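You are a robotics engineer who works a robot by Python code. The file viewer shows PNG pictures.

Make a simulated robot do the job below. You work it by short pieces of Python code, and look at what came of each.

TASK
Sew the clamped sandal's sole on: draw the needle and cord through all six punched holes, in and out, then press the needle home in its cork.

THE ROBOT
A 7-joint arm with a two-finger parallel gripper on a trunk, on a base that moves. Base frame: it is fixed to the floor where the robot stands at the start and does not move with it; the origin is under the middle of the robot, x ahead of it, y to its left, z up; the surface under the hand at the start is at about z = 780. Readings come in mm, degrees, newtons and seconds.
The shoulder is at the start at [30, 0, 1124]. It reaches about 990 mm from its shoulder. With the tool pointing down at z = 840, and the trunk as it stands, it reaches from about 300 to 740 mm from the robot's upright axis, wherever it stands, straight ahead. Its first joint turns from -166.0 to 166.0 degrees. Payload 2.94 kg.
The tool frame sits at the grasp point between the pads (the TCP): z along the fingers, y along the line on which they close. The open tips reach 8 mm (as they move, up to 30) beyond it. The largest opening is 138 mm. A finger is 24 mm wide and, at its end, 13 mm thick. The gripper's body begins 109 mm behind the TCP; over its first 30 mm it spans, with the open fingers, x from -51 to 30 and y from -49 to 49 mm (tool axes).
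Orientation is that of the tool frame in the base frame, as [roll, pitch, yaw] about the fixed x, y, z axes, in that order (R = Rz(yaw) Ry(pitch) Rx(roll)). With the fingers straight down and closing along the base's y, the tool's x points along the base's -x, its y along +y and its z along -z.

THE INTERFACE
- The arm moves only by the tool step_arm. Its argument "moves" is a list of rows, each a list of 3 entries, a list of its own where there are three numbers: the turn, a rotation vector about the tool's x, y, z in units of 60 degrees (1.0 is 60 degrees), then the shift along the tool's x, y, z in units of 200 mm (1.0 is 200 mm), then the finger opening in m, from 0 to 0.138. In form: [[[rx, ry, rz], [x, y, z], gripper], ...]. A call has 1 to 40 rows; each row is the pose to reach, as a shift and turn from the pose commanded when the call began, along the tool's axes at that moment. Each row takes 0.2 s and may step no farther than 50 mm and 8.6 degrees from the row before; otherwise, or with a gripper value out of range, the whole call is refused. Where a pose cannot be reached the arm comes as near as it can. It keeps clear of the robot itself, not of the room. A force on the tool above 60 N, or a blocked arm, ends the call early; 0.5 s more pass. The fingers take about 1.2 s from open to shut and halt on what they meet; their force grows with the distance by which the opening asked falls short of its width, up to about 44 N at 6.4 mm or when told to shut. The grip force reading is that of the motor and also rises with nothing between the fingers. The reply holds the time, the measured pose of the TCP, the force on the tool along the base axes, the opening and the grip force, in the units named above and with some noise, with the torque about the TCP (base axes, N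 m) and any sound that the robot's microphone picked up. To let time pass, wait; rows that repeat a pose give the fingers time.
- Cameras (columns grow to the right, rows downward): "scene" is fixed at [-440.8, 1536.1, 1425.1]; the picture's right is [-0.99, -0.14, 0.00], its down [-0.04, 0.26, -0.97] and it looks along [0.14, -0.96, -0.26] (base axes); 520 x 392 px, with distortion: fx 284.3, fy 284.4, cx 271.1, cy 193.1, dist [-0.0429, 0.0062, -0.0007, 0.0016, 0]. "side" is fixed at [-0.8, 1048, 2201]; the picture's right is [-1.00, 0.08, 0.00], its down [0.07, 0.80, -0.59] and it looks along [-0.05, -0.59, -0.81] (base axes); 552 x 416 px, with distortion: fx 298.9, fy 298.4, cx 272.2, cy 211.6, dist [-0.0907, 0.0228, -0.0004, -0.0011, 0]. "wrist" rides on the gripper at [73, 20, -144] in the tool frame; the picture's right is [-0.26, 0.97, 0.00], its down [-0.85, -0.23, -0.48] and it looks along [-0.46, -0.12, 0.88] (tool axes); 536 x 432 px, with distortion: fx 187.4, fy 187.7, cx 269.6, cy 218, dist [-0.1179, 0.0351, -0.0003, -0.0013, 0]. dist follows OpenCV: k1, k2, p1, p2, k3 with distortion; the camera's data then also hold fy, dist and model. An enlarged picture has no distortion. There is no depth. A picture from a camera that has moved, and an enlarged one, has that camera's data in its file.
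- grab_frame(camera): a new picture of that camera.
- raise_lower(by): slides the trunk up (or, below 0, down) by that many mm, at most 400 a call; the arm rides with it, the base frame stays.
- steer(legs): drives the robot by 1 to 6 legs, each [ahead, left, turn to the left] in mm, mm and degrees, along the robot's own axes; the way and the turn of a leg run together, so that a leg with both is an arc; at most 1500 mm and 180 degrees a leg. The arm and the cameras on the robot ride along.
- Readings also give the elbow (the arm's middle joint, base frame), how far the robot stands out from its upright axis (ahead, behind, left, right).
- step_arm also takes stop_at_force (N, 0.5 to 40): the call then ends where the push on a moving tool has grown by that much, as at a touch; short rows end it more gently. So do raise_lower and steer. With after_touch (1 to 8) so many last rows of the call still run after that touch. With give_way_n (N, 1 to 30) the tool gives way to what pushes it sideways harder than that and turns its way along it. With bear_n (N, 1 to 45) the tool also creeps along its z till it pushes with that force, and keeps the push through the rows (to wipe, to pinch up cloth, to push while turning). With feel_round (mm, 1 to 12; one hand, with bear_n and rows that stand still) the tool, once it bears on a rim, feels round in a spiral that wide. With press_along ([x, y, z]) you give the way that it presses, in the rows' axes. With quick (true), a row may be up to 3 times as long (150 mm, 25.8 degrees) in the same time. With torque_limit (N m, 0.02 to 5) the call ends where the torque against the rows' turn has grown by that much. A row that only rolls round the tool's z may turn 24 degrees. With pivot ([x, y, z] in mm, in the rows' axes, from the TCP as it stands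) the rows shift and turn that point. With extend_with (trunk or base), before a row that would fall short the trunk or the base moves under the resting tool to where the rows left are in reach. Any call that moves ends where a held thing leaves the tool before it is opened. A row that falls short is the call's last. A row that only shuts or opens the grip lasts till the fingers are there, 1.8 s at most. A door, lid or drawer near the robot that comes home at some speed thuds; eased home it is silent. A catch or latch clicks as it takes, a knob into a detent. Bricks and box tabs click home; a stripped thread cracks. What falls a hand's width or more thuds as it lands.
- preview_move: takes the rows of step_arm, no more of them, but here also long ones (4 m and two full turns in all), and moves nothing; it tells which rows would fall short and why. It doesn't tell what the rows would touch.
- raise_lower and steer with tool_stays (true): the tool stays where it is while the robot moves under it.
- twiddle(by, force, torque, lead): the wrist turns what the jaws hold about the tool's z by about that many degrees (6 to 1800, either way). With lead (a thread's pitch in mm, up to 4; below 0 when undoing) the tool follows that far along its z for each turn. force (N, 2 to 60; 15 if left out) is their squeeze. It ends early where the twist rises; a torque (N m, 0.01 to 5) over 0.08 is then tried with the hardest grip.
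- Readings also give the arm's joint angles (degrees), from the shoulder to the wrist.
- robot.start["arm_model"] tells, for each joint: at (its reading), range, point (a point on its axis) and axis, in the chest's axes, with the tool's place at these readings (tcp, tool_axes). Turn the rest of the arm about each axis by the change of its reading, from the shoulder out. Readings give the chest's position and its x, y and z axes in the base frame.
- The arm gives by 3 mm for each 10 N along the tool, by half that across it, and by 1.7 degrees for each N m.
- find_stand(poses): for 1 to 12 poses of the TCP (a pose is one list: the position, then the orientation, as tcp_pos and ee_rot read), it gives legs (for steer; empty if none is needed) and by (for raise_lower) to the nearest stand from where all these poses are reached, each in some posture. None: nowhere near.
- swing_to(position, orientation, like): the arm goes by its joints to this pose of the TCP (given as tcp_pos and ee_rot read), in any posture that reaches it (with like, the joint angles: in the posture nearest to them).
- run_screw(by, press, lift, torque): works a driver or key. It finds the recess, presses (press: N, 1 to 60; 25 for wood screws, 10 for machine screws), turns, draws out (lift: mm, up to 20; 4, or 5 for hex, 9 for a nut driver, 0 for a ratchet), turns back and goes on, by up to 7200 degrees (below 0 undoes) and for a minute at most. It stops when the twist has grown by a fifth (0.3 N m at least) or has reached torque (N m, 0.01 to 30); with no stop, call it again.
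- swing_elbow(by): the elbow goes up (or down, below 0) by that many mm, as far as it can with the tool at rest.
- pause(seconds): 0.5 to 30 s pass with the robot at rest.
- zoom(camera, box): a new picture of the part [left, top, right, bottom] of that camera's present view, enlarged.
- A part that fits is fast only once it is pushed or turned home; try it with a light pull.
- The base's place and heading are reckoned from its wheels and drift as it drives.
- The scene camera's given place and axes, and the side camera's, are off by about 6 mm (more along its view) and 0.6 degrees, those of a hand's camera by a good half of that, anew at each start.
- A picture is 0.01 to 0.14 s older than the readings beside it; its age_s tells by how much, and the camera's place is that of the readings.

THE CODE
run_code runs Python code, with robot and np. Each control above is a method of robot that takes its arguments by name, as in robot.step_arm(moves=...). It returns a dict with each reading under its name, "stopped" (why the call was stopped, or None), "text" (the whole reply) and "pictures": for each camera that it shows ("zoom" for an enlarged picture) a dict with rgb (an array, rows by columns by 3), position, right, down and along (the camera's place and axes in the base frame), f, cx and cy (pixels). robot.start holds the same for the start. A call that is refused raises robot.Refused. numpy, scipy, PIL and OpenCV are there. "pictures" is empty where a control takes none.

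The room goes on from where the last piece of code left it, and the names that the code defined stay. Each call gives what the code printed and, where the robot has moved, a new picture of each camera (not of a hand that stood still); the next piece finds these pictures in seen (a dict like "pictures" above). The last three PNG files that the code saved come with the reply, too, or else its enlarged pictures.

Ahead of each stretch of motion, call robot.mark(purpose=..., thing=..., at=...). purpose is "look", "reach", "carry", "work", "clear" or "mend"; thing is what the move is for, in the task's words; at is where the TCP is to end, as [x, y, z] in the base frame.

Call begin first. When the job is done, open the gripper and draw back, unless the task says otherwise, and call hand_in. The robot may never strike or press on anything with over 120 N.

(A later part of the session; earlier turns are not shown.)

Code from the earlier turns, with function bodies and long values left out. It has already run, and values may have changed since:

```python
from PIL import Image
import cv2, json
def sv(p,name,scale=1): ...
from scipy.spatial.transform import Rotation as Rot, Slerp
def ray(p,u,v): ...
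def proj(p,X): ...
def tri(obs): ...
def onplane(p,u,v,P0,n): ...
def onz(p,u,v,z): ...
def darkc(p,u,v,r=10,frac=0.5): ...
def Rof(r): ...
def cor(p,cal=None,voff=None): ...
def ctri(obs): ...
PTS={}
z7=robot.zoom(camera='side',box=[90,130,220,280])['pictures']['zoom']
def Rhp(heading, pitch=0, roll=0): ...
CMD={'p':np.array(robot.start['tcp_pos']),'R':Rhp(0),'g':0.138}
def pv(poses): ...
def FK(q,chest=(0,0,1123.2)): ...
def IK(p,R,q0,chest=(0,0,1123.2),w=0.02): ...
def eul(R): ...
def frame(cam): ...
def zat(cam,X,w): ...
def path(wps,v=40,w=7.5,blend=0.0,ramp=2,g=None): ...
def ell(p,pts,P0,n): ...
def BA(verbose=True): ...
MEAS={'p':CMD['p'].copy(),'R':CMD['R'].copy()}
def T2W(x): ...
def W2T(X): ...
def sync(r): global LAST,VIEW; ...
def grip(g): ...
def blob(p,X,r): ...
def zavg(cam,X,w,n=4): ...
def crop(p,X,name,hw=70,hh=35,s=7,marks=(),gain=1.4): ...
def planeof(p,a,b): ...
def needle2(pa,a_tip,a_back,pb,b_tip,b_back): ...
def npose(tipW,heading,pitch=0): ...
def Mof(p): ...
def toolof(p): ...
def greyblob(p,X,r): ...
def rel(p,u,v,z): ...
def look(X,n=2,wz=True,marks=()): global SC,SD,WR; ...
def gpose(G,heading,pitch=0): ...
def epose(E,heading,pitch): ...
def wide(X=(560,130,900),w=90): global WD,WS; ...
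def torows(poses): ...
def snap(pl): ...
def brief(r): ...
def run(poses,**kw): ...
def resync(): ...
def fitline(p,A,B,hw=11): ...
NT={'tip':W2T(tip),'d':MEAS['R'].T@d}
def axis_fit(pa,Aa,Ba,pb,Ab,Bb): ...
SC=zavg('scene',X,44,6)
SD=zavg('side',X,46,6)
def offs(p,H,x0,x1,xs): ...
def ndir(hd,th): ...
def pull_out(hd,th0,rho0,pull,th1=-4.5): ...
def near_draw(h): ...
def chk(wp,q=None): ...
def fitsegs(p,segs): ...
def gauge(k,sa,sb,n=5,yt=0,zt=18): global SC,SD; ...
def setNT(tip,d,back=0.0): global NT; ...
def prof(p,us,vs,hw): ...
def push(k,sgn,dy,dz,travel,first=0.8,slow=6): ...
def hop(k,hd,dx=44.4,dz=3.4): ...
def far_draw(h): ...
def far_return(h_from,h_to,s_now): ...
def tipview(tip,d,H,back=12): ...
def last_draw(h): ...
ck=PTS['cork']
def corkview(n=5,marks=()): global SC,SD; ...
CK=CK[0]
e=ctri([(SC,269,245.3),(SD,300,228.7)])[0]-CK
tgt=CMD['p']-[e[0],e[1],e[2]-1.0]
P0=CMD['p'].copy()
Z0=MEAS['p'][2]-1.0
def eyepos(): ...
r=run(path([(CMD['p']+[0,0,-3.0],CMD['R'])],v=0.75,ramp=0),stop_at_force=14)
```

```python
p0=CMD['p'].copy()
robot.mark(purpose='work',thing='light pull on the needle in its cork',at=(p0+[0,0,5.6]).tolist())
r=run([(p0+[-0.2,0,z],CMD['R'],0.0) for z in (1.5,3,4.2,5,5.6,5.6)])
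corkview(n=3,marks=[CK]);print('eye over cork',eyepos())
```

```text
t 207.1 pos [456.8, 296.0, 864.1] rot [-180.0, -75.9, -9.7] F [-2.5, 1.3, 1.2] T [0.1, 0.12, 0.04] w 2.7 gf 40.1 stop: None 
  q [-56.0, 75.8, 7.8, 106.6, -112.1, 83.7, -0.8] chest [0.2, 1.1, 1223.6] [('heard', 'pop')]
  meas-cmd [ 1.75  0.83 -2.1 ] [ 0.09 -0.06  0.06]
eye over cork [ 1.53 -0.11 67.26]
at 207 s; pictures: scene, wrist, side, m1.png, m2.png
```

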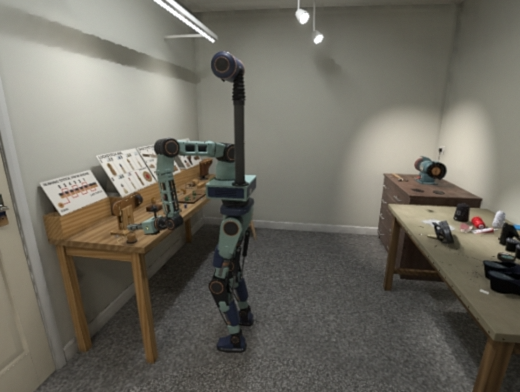

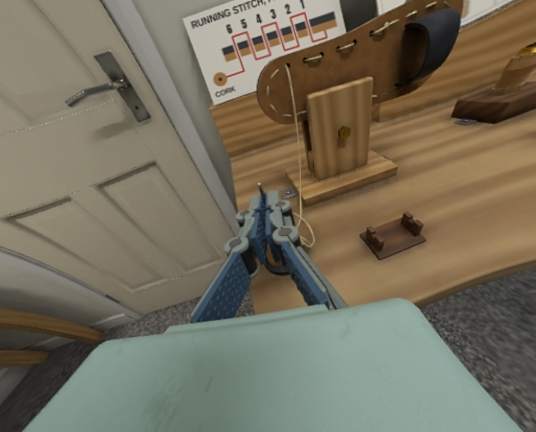

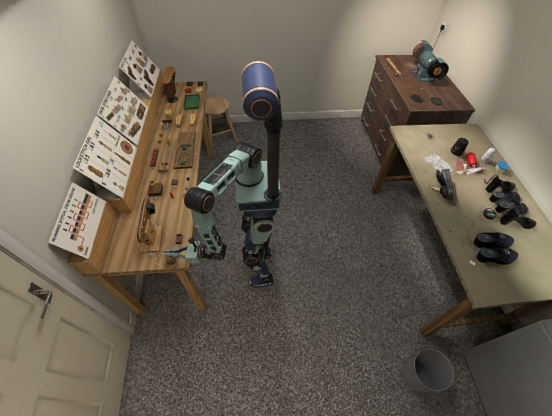

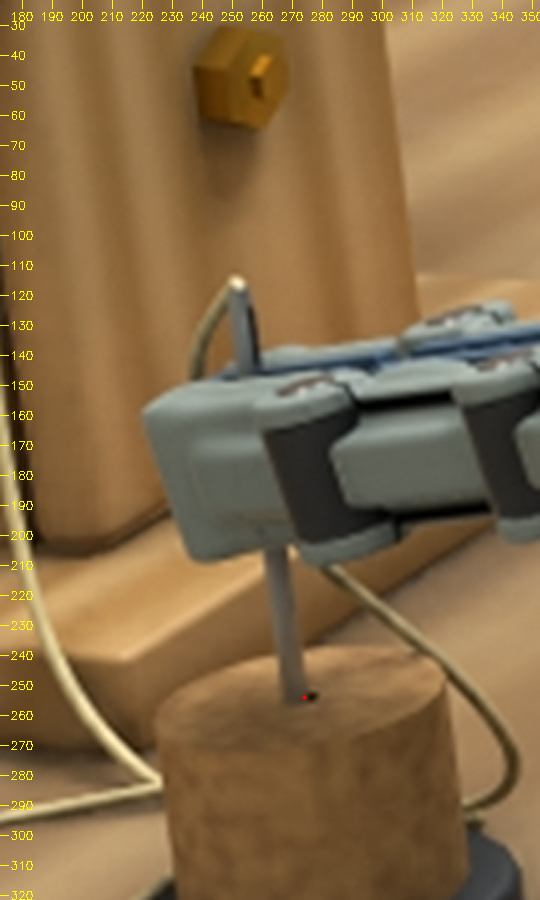

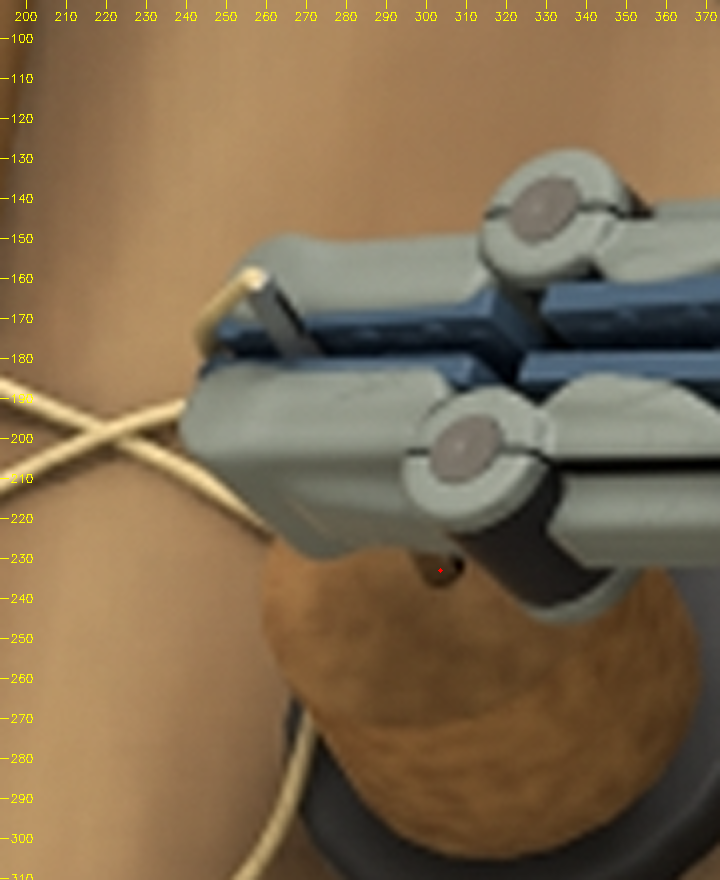

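```python
p0=CMD['p'].copy();tgt=p0+[-1.2,0,16.0]
robot.mark(purpose='mend',thing='lift needle clear of its cork',at=tgt.tolist())
r=run(path([(p0+[-1.5,0,2],CMD['R'],2.5),(tgt,CMD['R'],4)],ramp=0))
corkview(n=6)
crop(SC,CK+[0,0,8],'m1.png',hw=35,hh=35,s=10,marks=[CK,CK+[0,0,10],CK+[0,0,20]],gain=1.3);crop(SD,CK+[0,0,6],'m2.png',hw=35,hh=35,s=10,marks=[CK,CK+[0,0,10],CK+[0,0,20]],gain=1.3)
def eyepos(z=65):
    out=[]
    for p in (SC,SD):
        u,v=proj(cor(p),CK+[0.5,0,z]);g=np.asarray(p['rgb'],float);u0,v0=int(u),int(v);w=cv2.GaussianBlur(g[:,:,0]+g[:,:,1],(0,0),1)[v0-14:v0+15,u0-10:u0+11]
        wt=np.clip(w-(w.max()-25),0,None);yy,xx=np.mgrid[-14:15,-10:11];out.append((p,u0+(wt*xx).sum()/wt.sum(),v0+(wt*yy).sum()/wt.sum()))
    return ctri(out)[0]-CK
print('eye over cork',eyepos(83), 'cork hole',ctri([(SC,*blob(SC,ck,10)),(SD,*blob(SD,ck,8))])[0]-CK)
```

```text
t 208.3 pos [458.1, 296.1, 880.8] rot [179.7, -76.0, -9.5] F [-0.3, 0.4, -0.6] T [0.02, 0.0, 0.01] w 2.7 gf 40.8 stop: None 
  q [-56.0, 73.4, 7.9, 108.6, -111.6, 83.8, -1.2] chest [0.3, 1.0, 1223.6] []
  meas-cmd [ 4.25  0.93 -1.4 ] [ 0.01 -0.15 -0.03]
eye over cork [ 0.86 -0.58 82.54] cork hole [-0.5   0.69  1.71]
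at 208 s; pictures: scene, wrist, side, m1.png, m2.png
```

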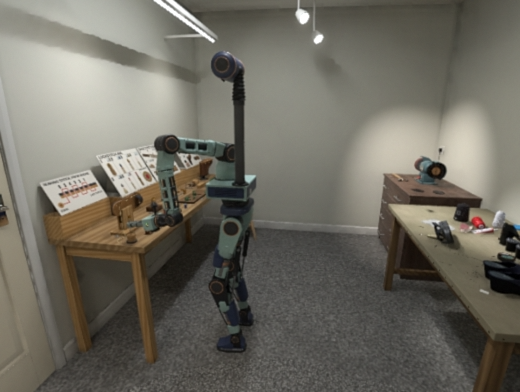

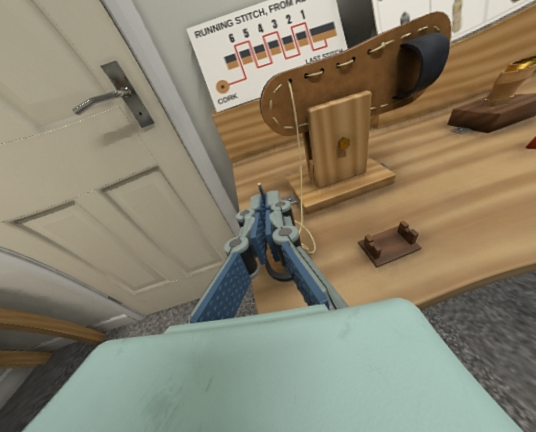

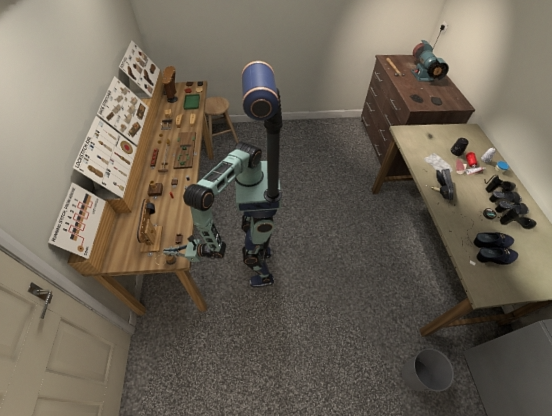

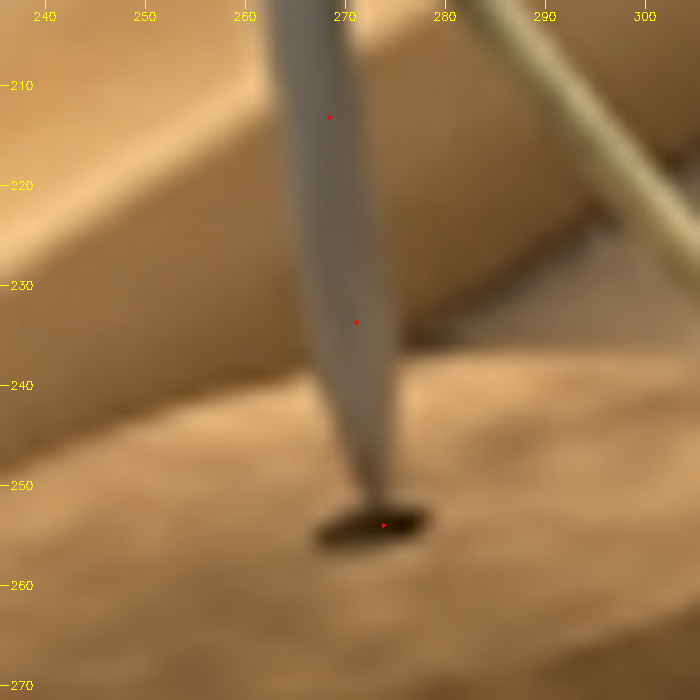

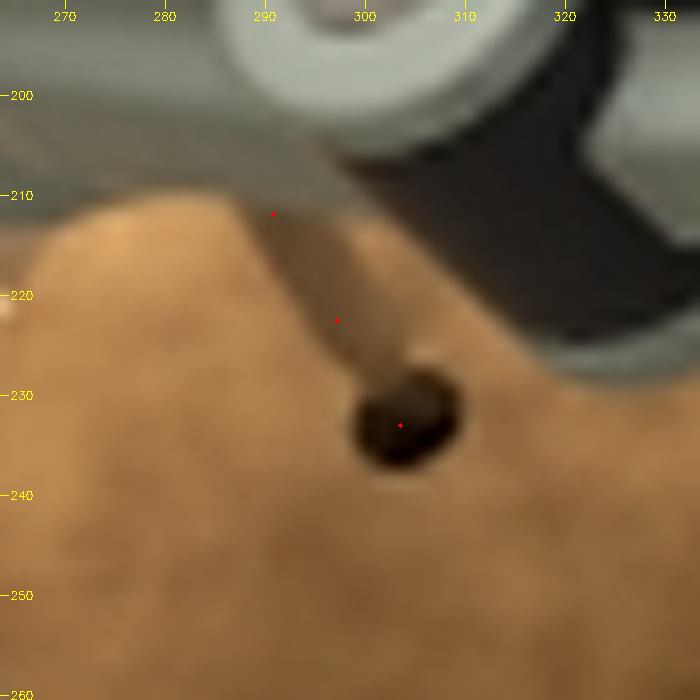

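```python
P0=CMD['p'].copy();tipc=P0+CMD['R']@NT['tip']
dnow=-np.array([0.7,-0.5,82]);dnow/=np.linalg.norm(dnow)
R2=Rot.from_rotvec(np.cross(dnow,[0,0,-1])).as_matrix()@CMD['R']
pt=lambda z:tipc+[0,0,z]-R2@NT['tip']
robot.mark(purpose='work',thing='press needle home in its cork',at=pt(-17).tolist())
r=run(path([(pt(-6),R2,1.5),(pt(-14),R2,2.5),(pt(-23),R2,1.5)],ramp=0),stop_at_force=9)
r=robot.pause(seconds=0.5);sync(r);brief(r)
corkview(n=3,marks=[CK]);print('eye over cork',eyepos(),'cmd dz',CMD['p']-P0)
```

```text
t 211.7 pos [457.5, 295.8, 863.4] rot [178.8, -76.6, -8.5] F [0.9, 0.2, 1.0] T [0.07, -0.02, 0.03] w 2.7 gf 40.0 stop: stopped in row 14: the force on the tool changed by as much as was asked; the commanded pose now lies on the row's line, as far along as the tool got 
  q [-56.7, 76.5, 7.4, 106.1, -111.5, 84.2, -0.7] chest [0.4, 1.1, 1223.5] []
  meas-cmd [0. 0. 0.] [0. 0. 0.]
t 212.2 pos [457.6, 295.9, 863.5] rot [179.1, -76.6, -8.9] F [0.44, -0.07, -0.1] T [0.02, -0.04, 0.01] w 2.7 gf 39.9 stop: None 
  q [-56.7, 76.5, 7.4, 106.1, -111.5, 84.2, -0.6] chest [0.5, 1.1, 1223.5] [('heard', 'snap')]
eye over cork [-0.21  0.19 66.23] cmd dz [  3.65   0.63 -18.8 ]
at 212 s; pictures: scene, wrist, side, m1.png, m2.png
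```

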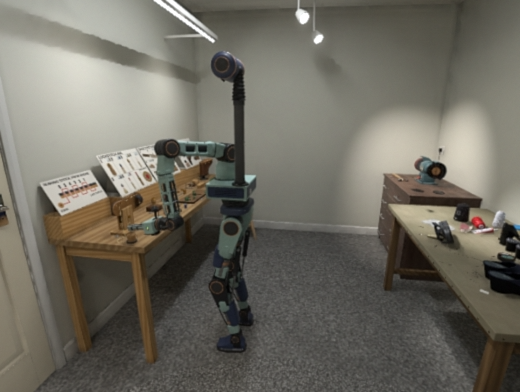

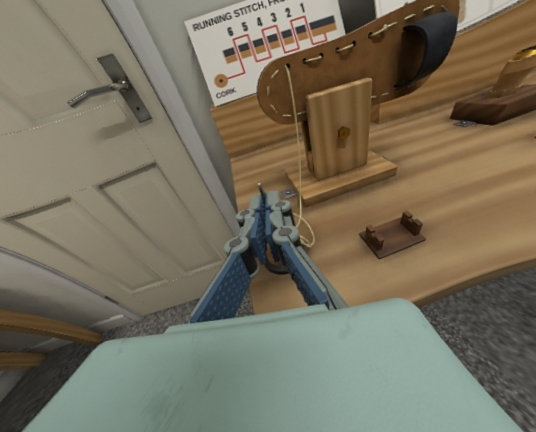

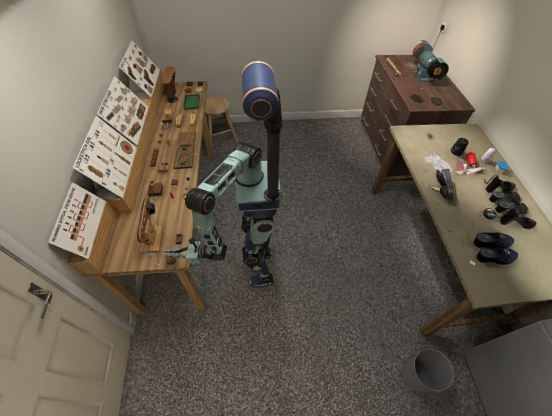

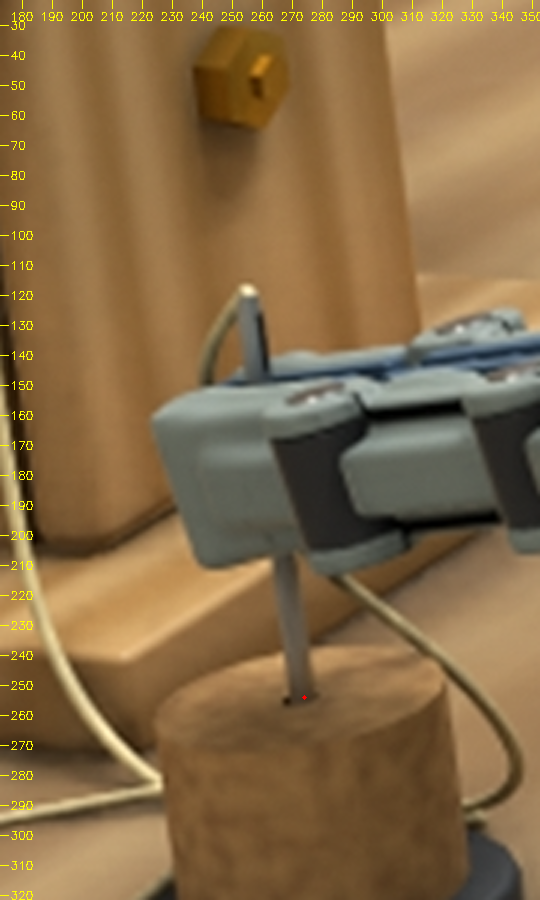

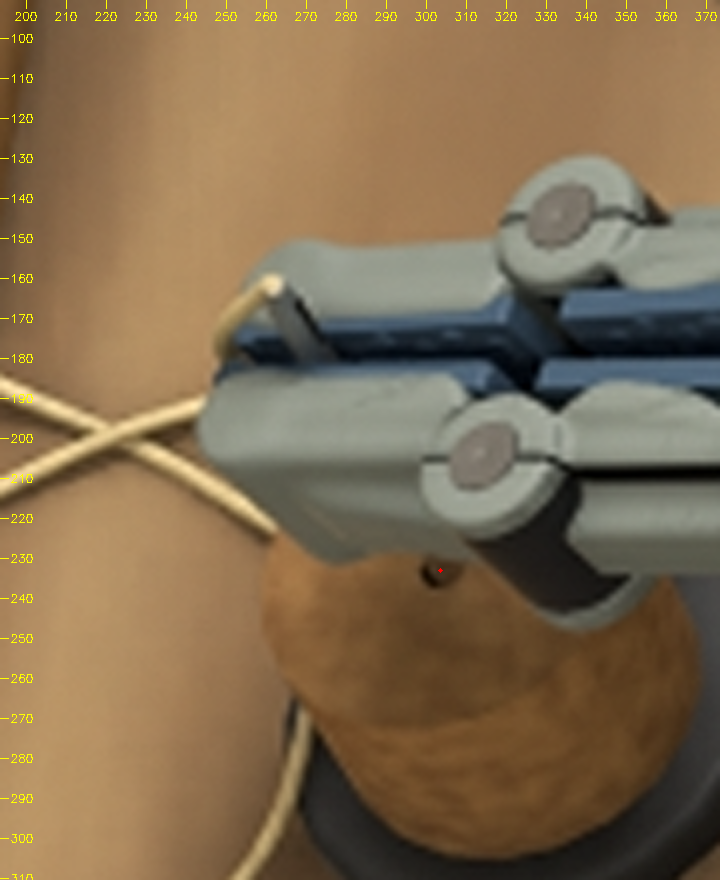

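```python
p0=CMD['p'].copy()
robot.mark(purpose='work',thing='light pull on the needle in its cork',at=(p0+[0,0,0.8]).tolist())
r=run([(p0+[0,0,z],CMD['R'],0.0) for z in (0.4,0.8,0.8,0.8)]);print(r['ft_force'],r.get('mean force'))
corkview(n=3,marks=[CK]);print('eye over cork',eyepos())
```

```text
t 213.1 pos [457.7, 295.8, 863.6] rot [179.6, -76.6, -9.2] F [0.35, 1.59, -0.49] T [0.09, -0.05, 0.04] w 2.7 gf 39.9 stop: None 
  q [-56.7, 76.4, 7.4, 106.2, -111.7, 84.2, -0.4] chest [0.4, 1.3, 1223.6] []
  meas-cmd [ 0.2  0.  -0.6] [ 0.18 -0.03  0.08]
[1.0, 1.7, 0.2] [0.35, 1.59, -0.49]
eye over cork [ 0.05  0.13 66.37]
at 213 s; pictures: scene, wrist, side, m1.png, m2.png
```

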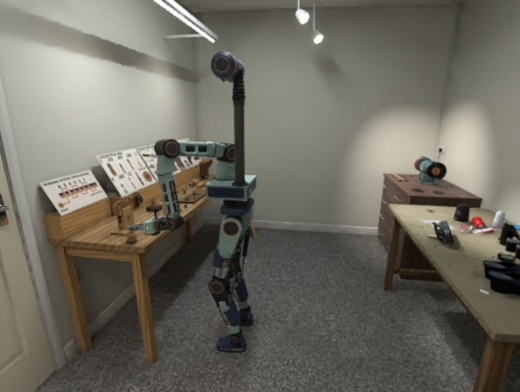

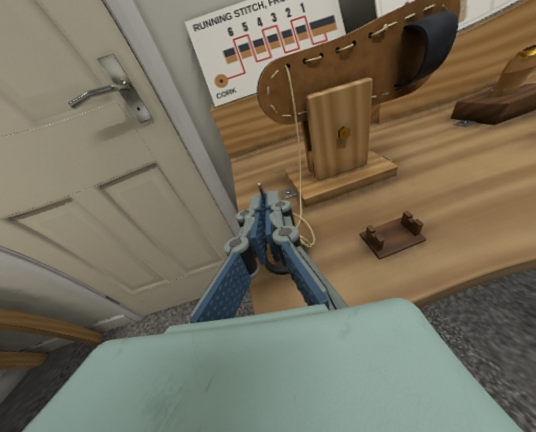

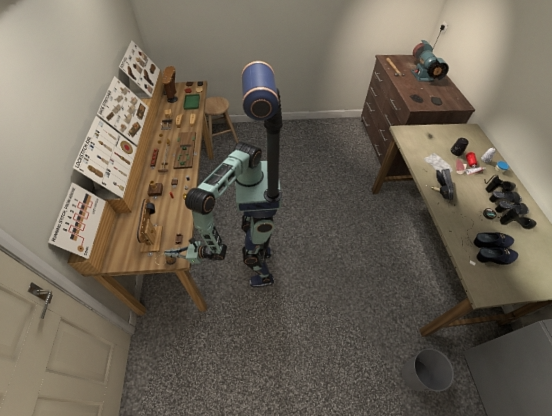

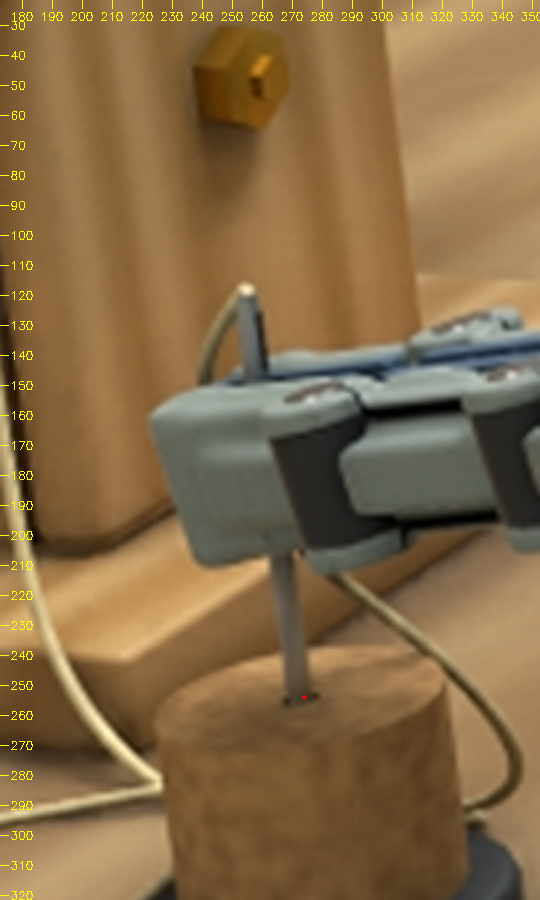

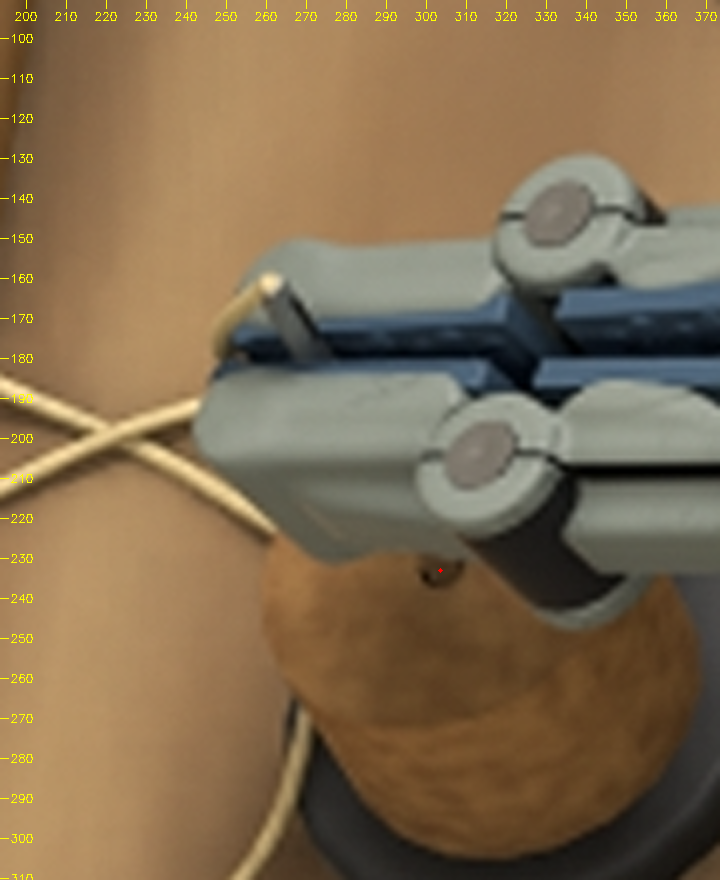

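```python
p0=CMD['p'].copy();R=CMD['R'].copy();zb=-R[:,2];end=p0+zb*90+[0,25,50]
rows=[(p0,R,0.03)]+path([(p0+zb*50,R,18),(end,R,25)],blend=0.8,ramp=1,g=0.03)
rows=[(p,R_,g if i<4 else 0.06) for i,(p,R_,g) in enumerate(rows)]
r=pv([(p,R_) for p,R_,g in rows]);assert 'every row' in r['text']
robot.mark(purpose='clear',thing='needle in its cork',at=end.tolist())
r=run(rows)
corkview(n=3,marks=[]);print('eye over cork',eyepos())
wide((540,200,880),w=72);WR=zat('wrist',np.array([560,200,900.]),260);sv(WR,'m3.png',1.8)
```

```text
every row is in reach
t 215.6 pos [369.3, 336.9, 933.7] rot [177.4, -76.6, -7.1] F [-0.5, 1.7, -1.0] T [0.0, 0.0, -0.01] w 59.9 gf 0.0 stop: None 
  q [-63.1, 66.9, 16.1, 112.7, -100.5, 90.9, -4.6] chest [0.4, 1.1, 1223.5] []
  meas-cmd [-1.91  1.3  -1.35] [-0.32  0.04  0.04]
eye over cork [-0.18  0.11 66.32]
at 216 s; pictures: scene, wrist, side, m1.png, m2.png, m3.png
```

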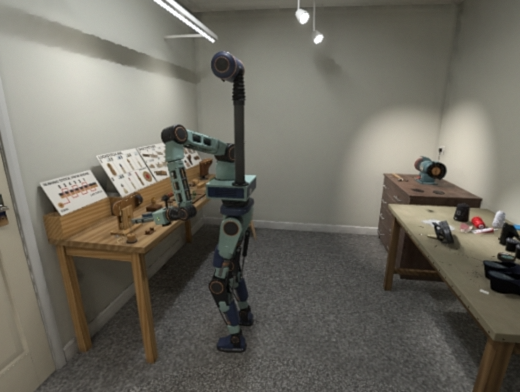

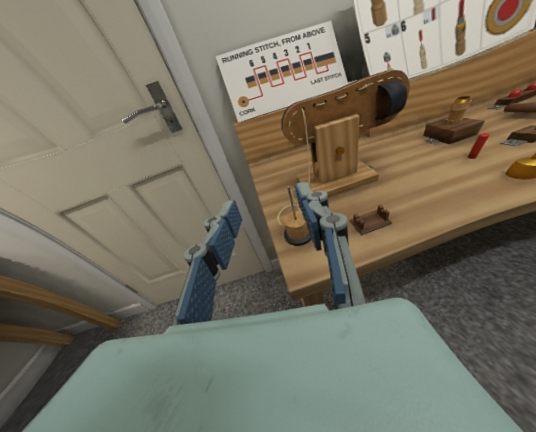

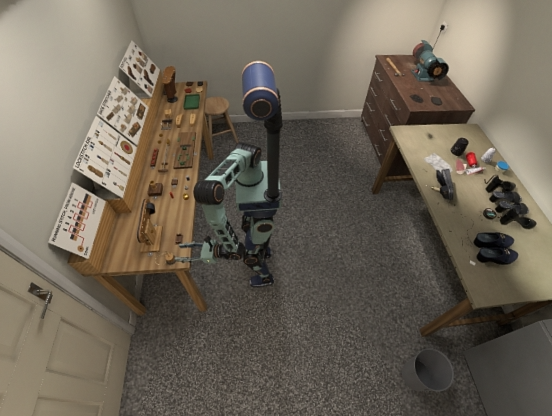

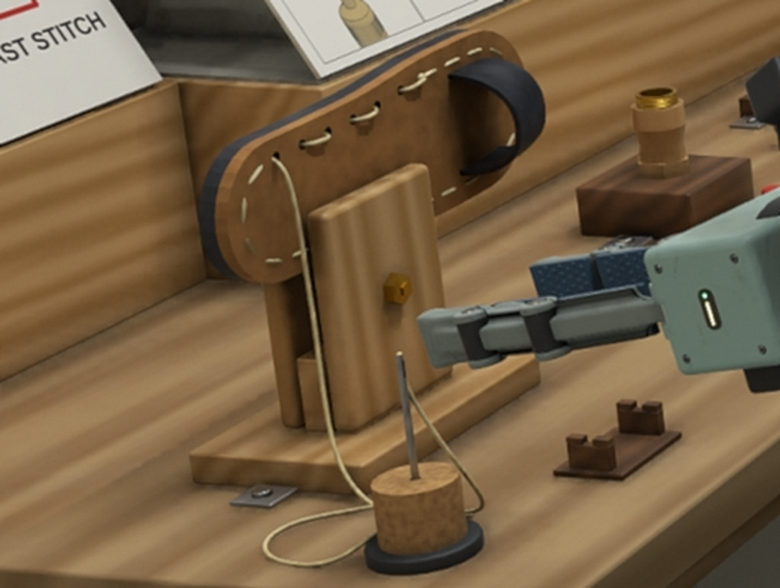

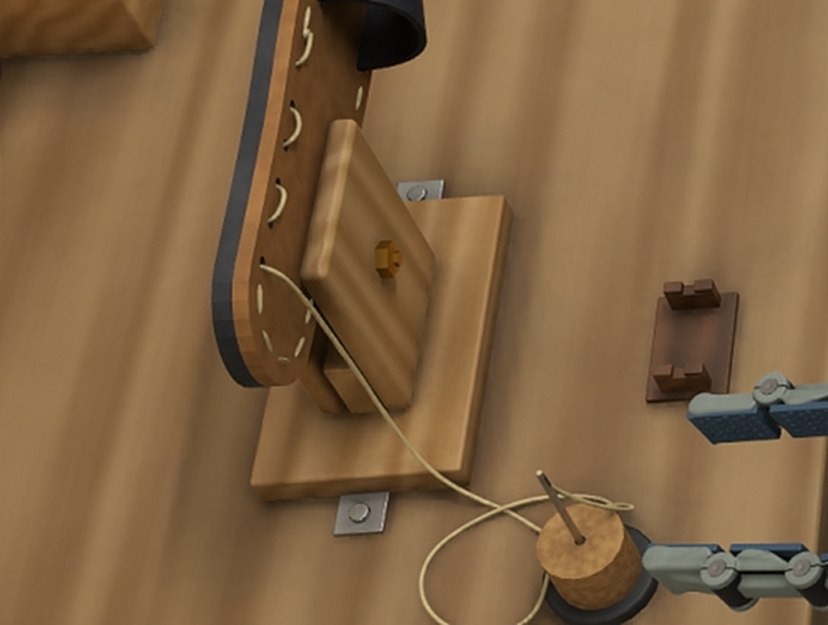

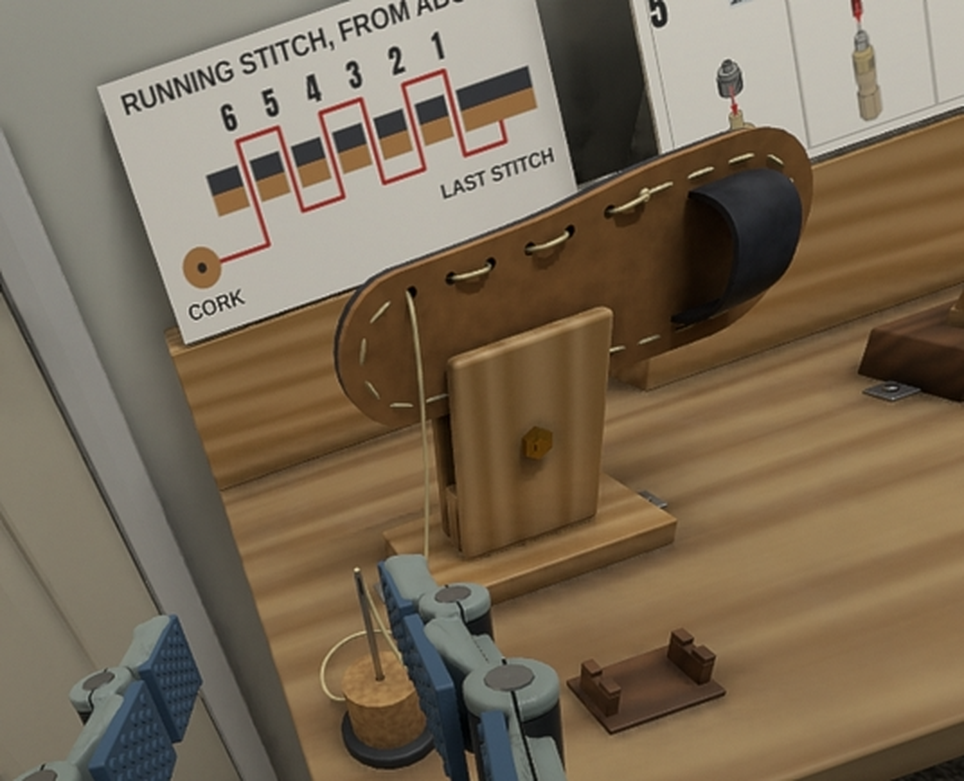

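```python
n7=robot.zoom(camera='side',box=[90,130,220,280])['pictures']['zoom']
Image.fromarray(np.hstack([np.asarray(z7['rgb']),np.asarray(n7['rgb'])]).astype(np.uint8)).save('m1.png')
sv(zavg('side',PTS['h4']+[10,0,-10],46,3),'m2.png',1.5);sv(zavg('scene',PTS['h5']+[10,0,-50],50,3),'m3.png',1.5)
```

```text
at 216 s; pictures: m1.png, m2.png, m3.png
```

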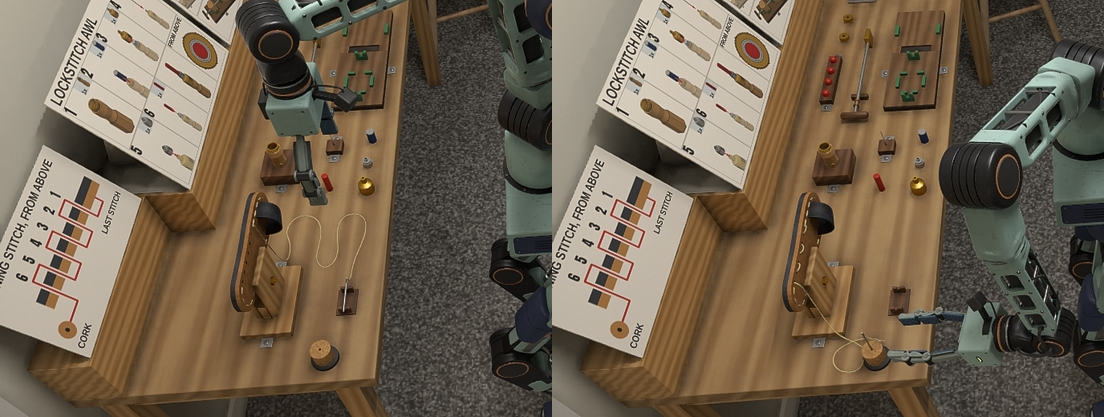

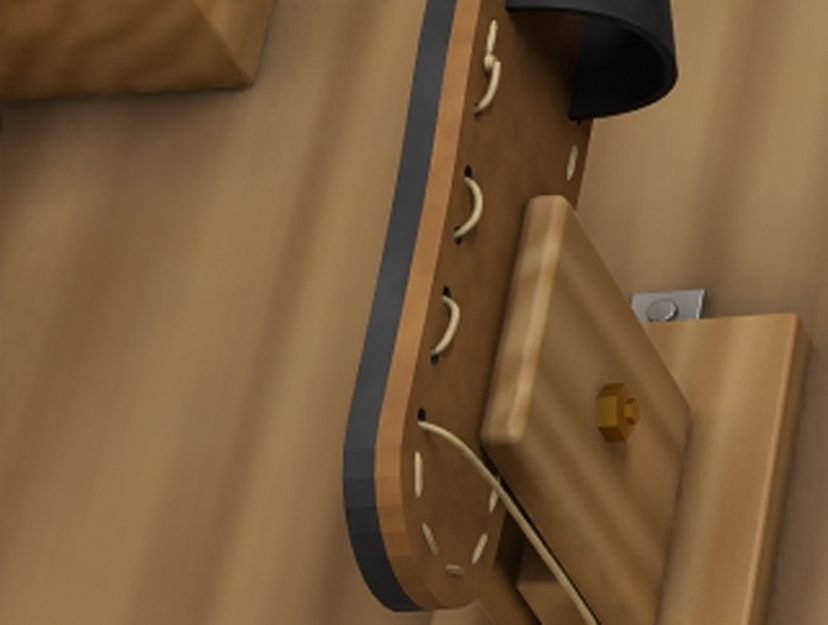

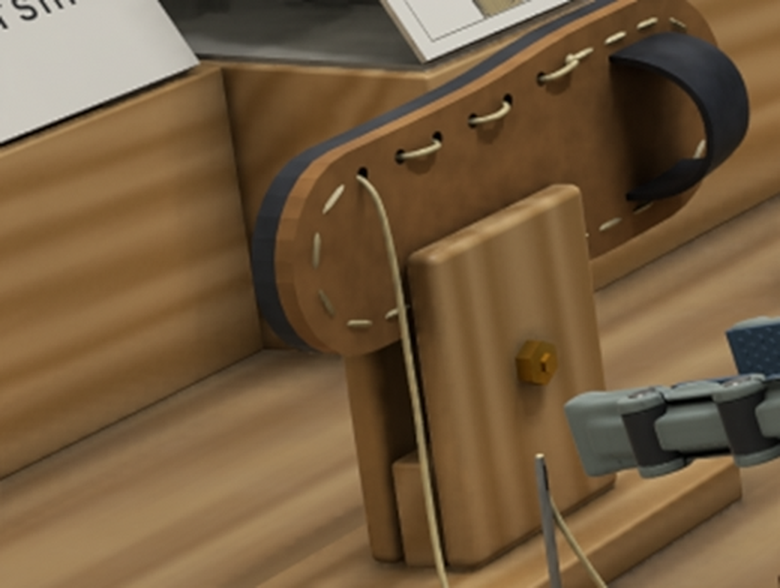

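Request:
hand_in()

```text
Handed in.
```

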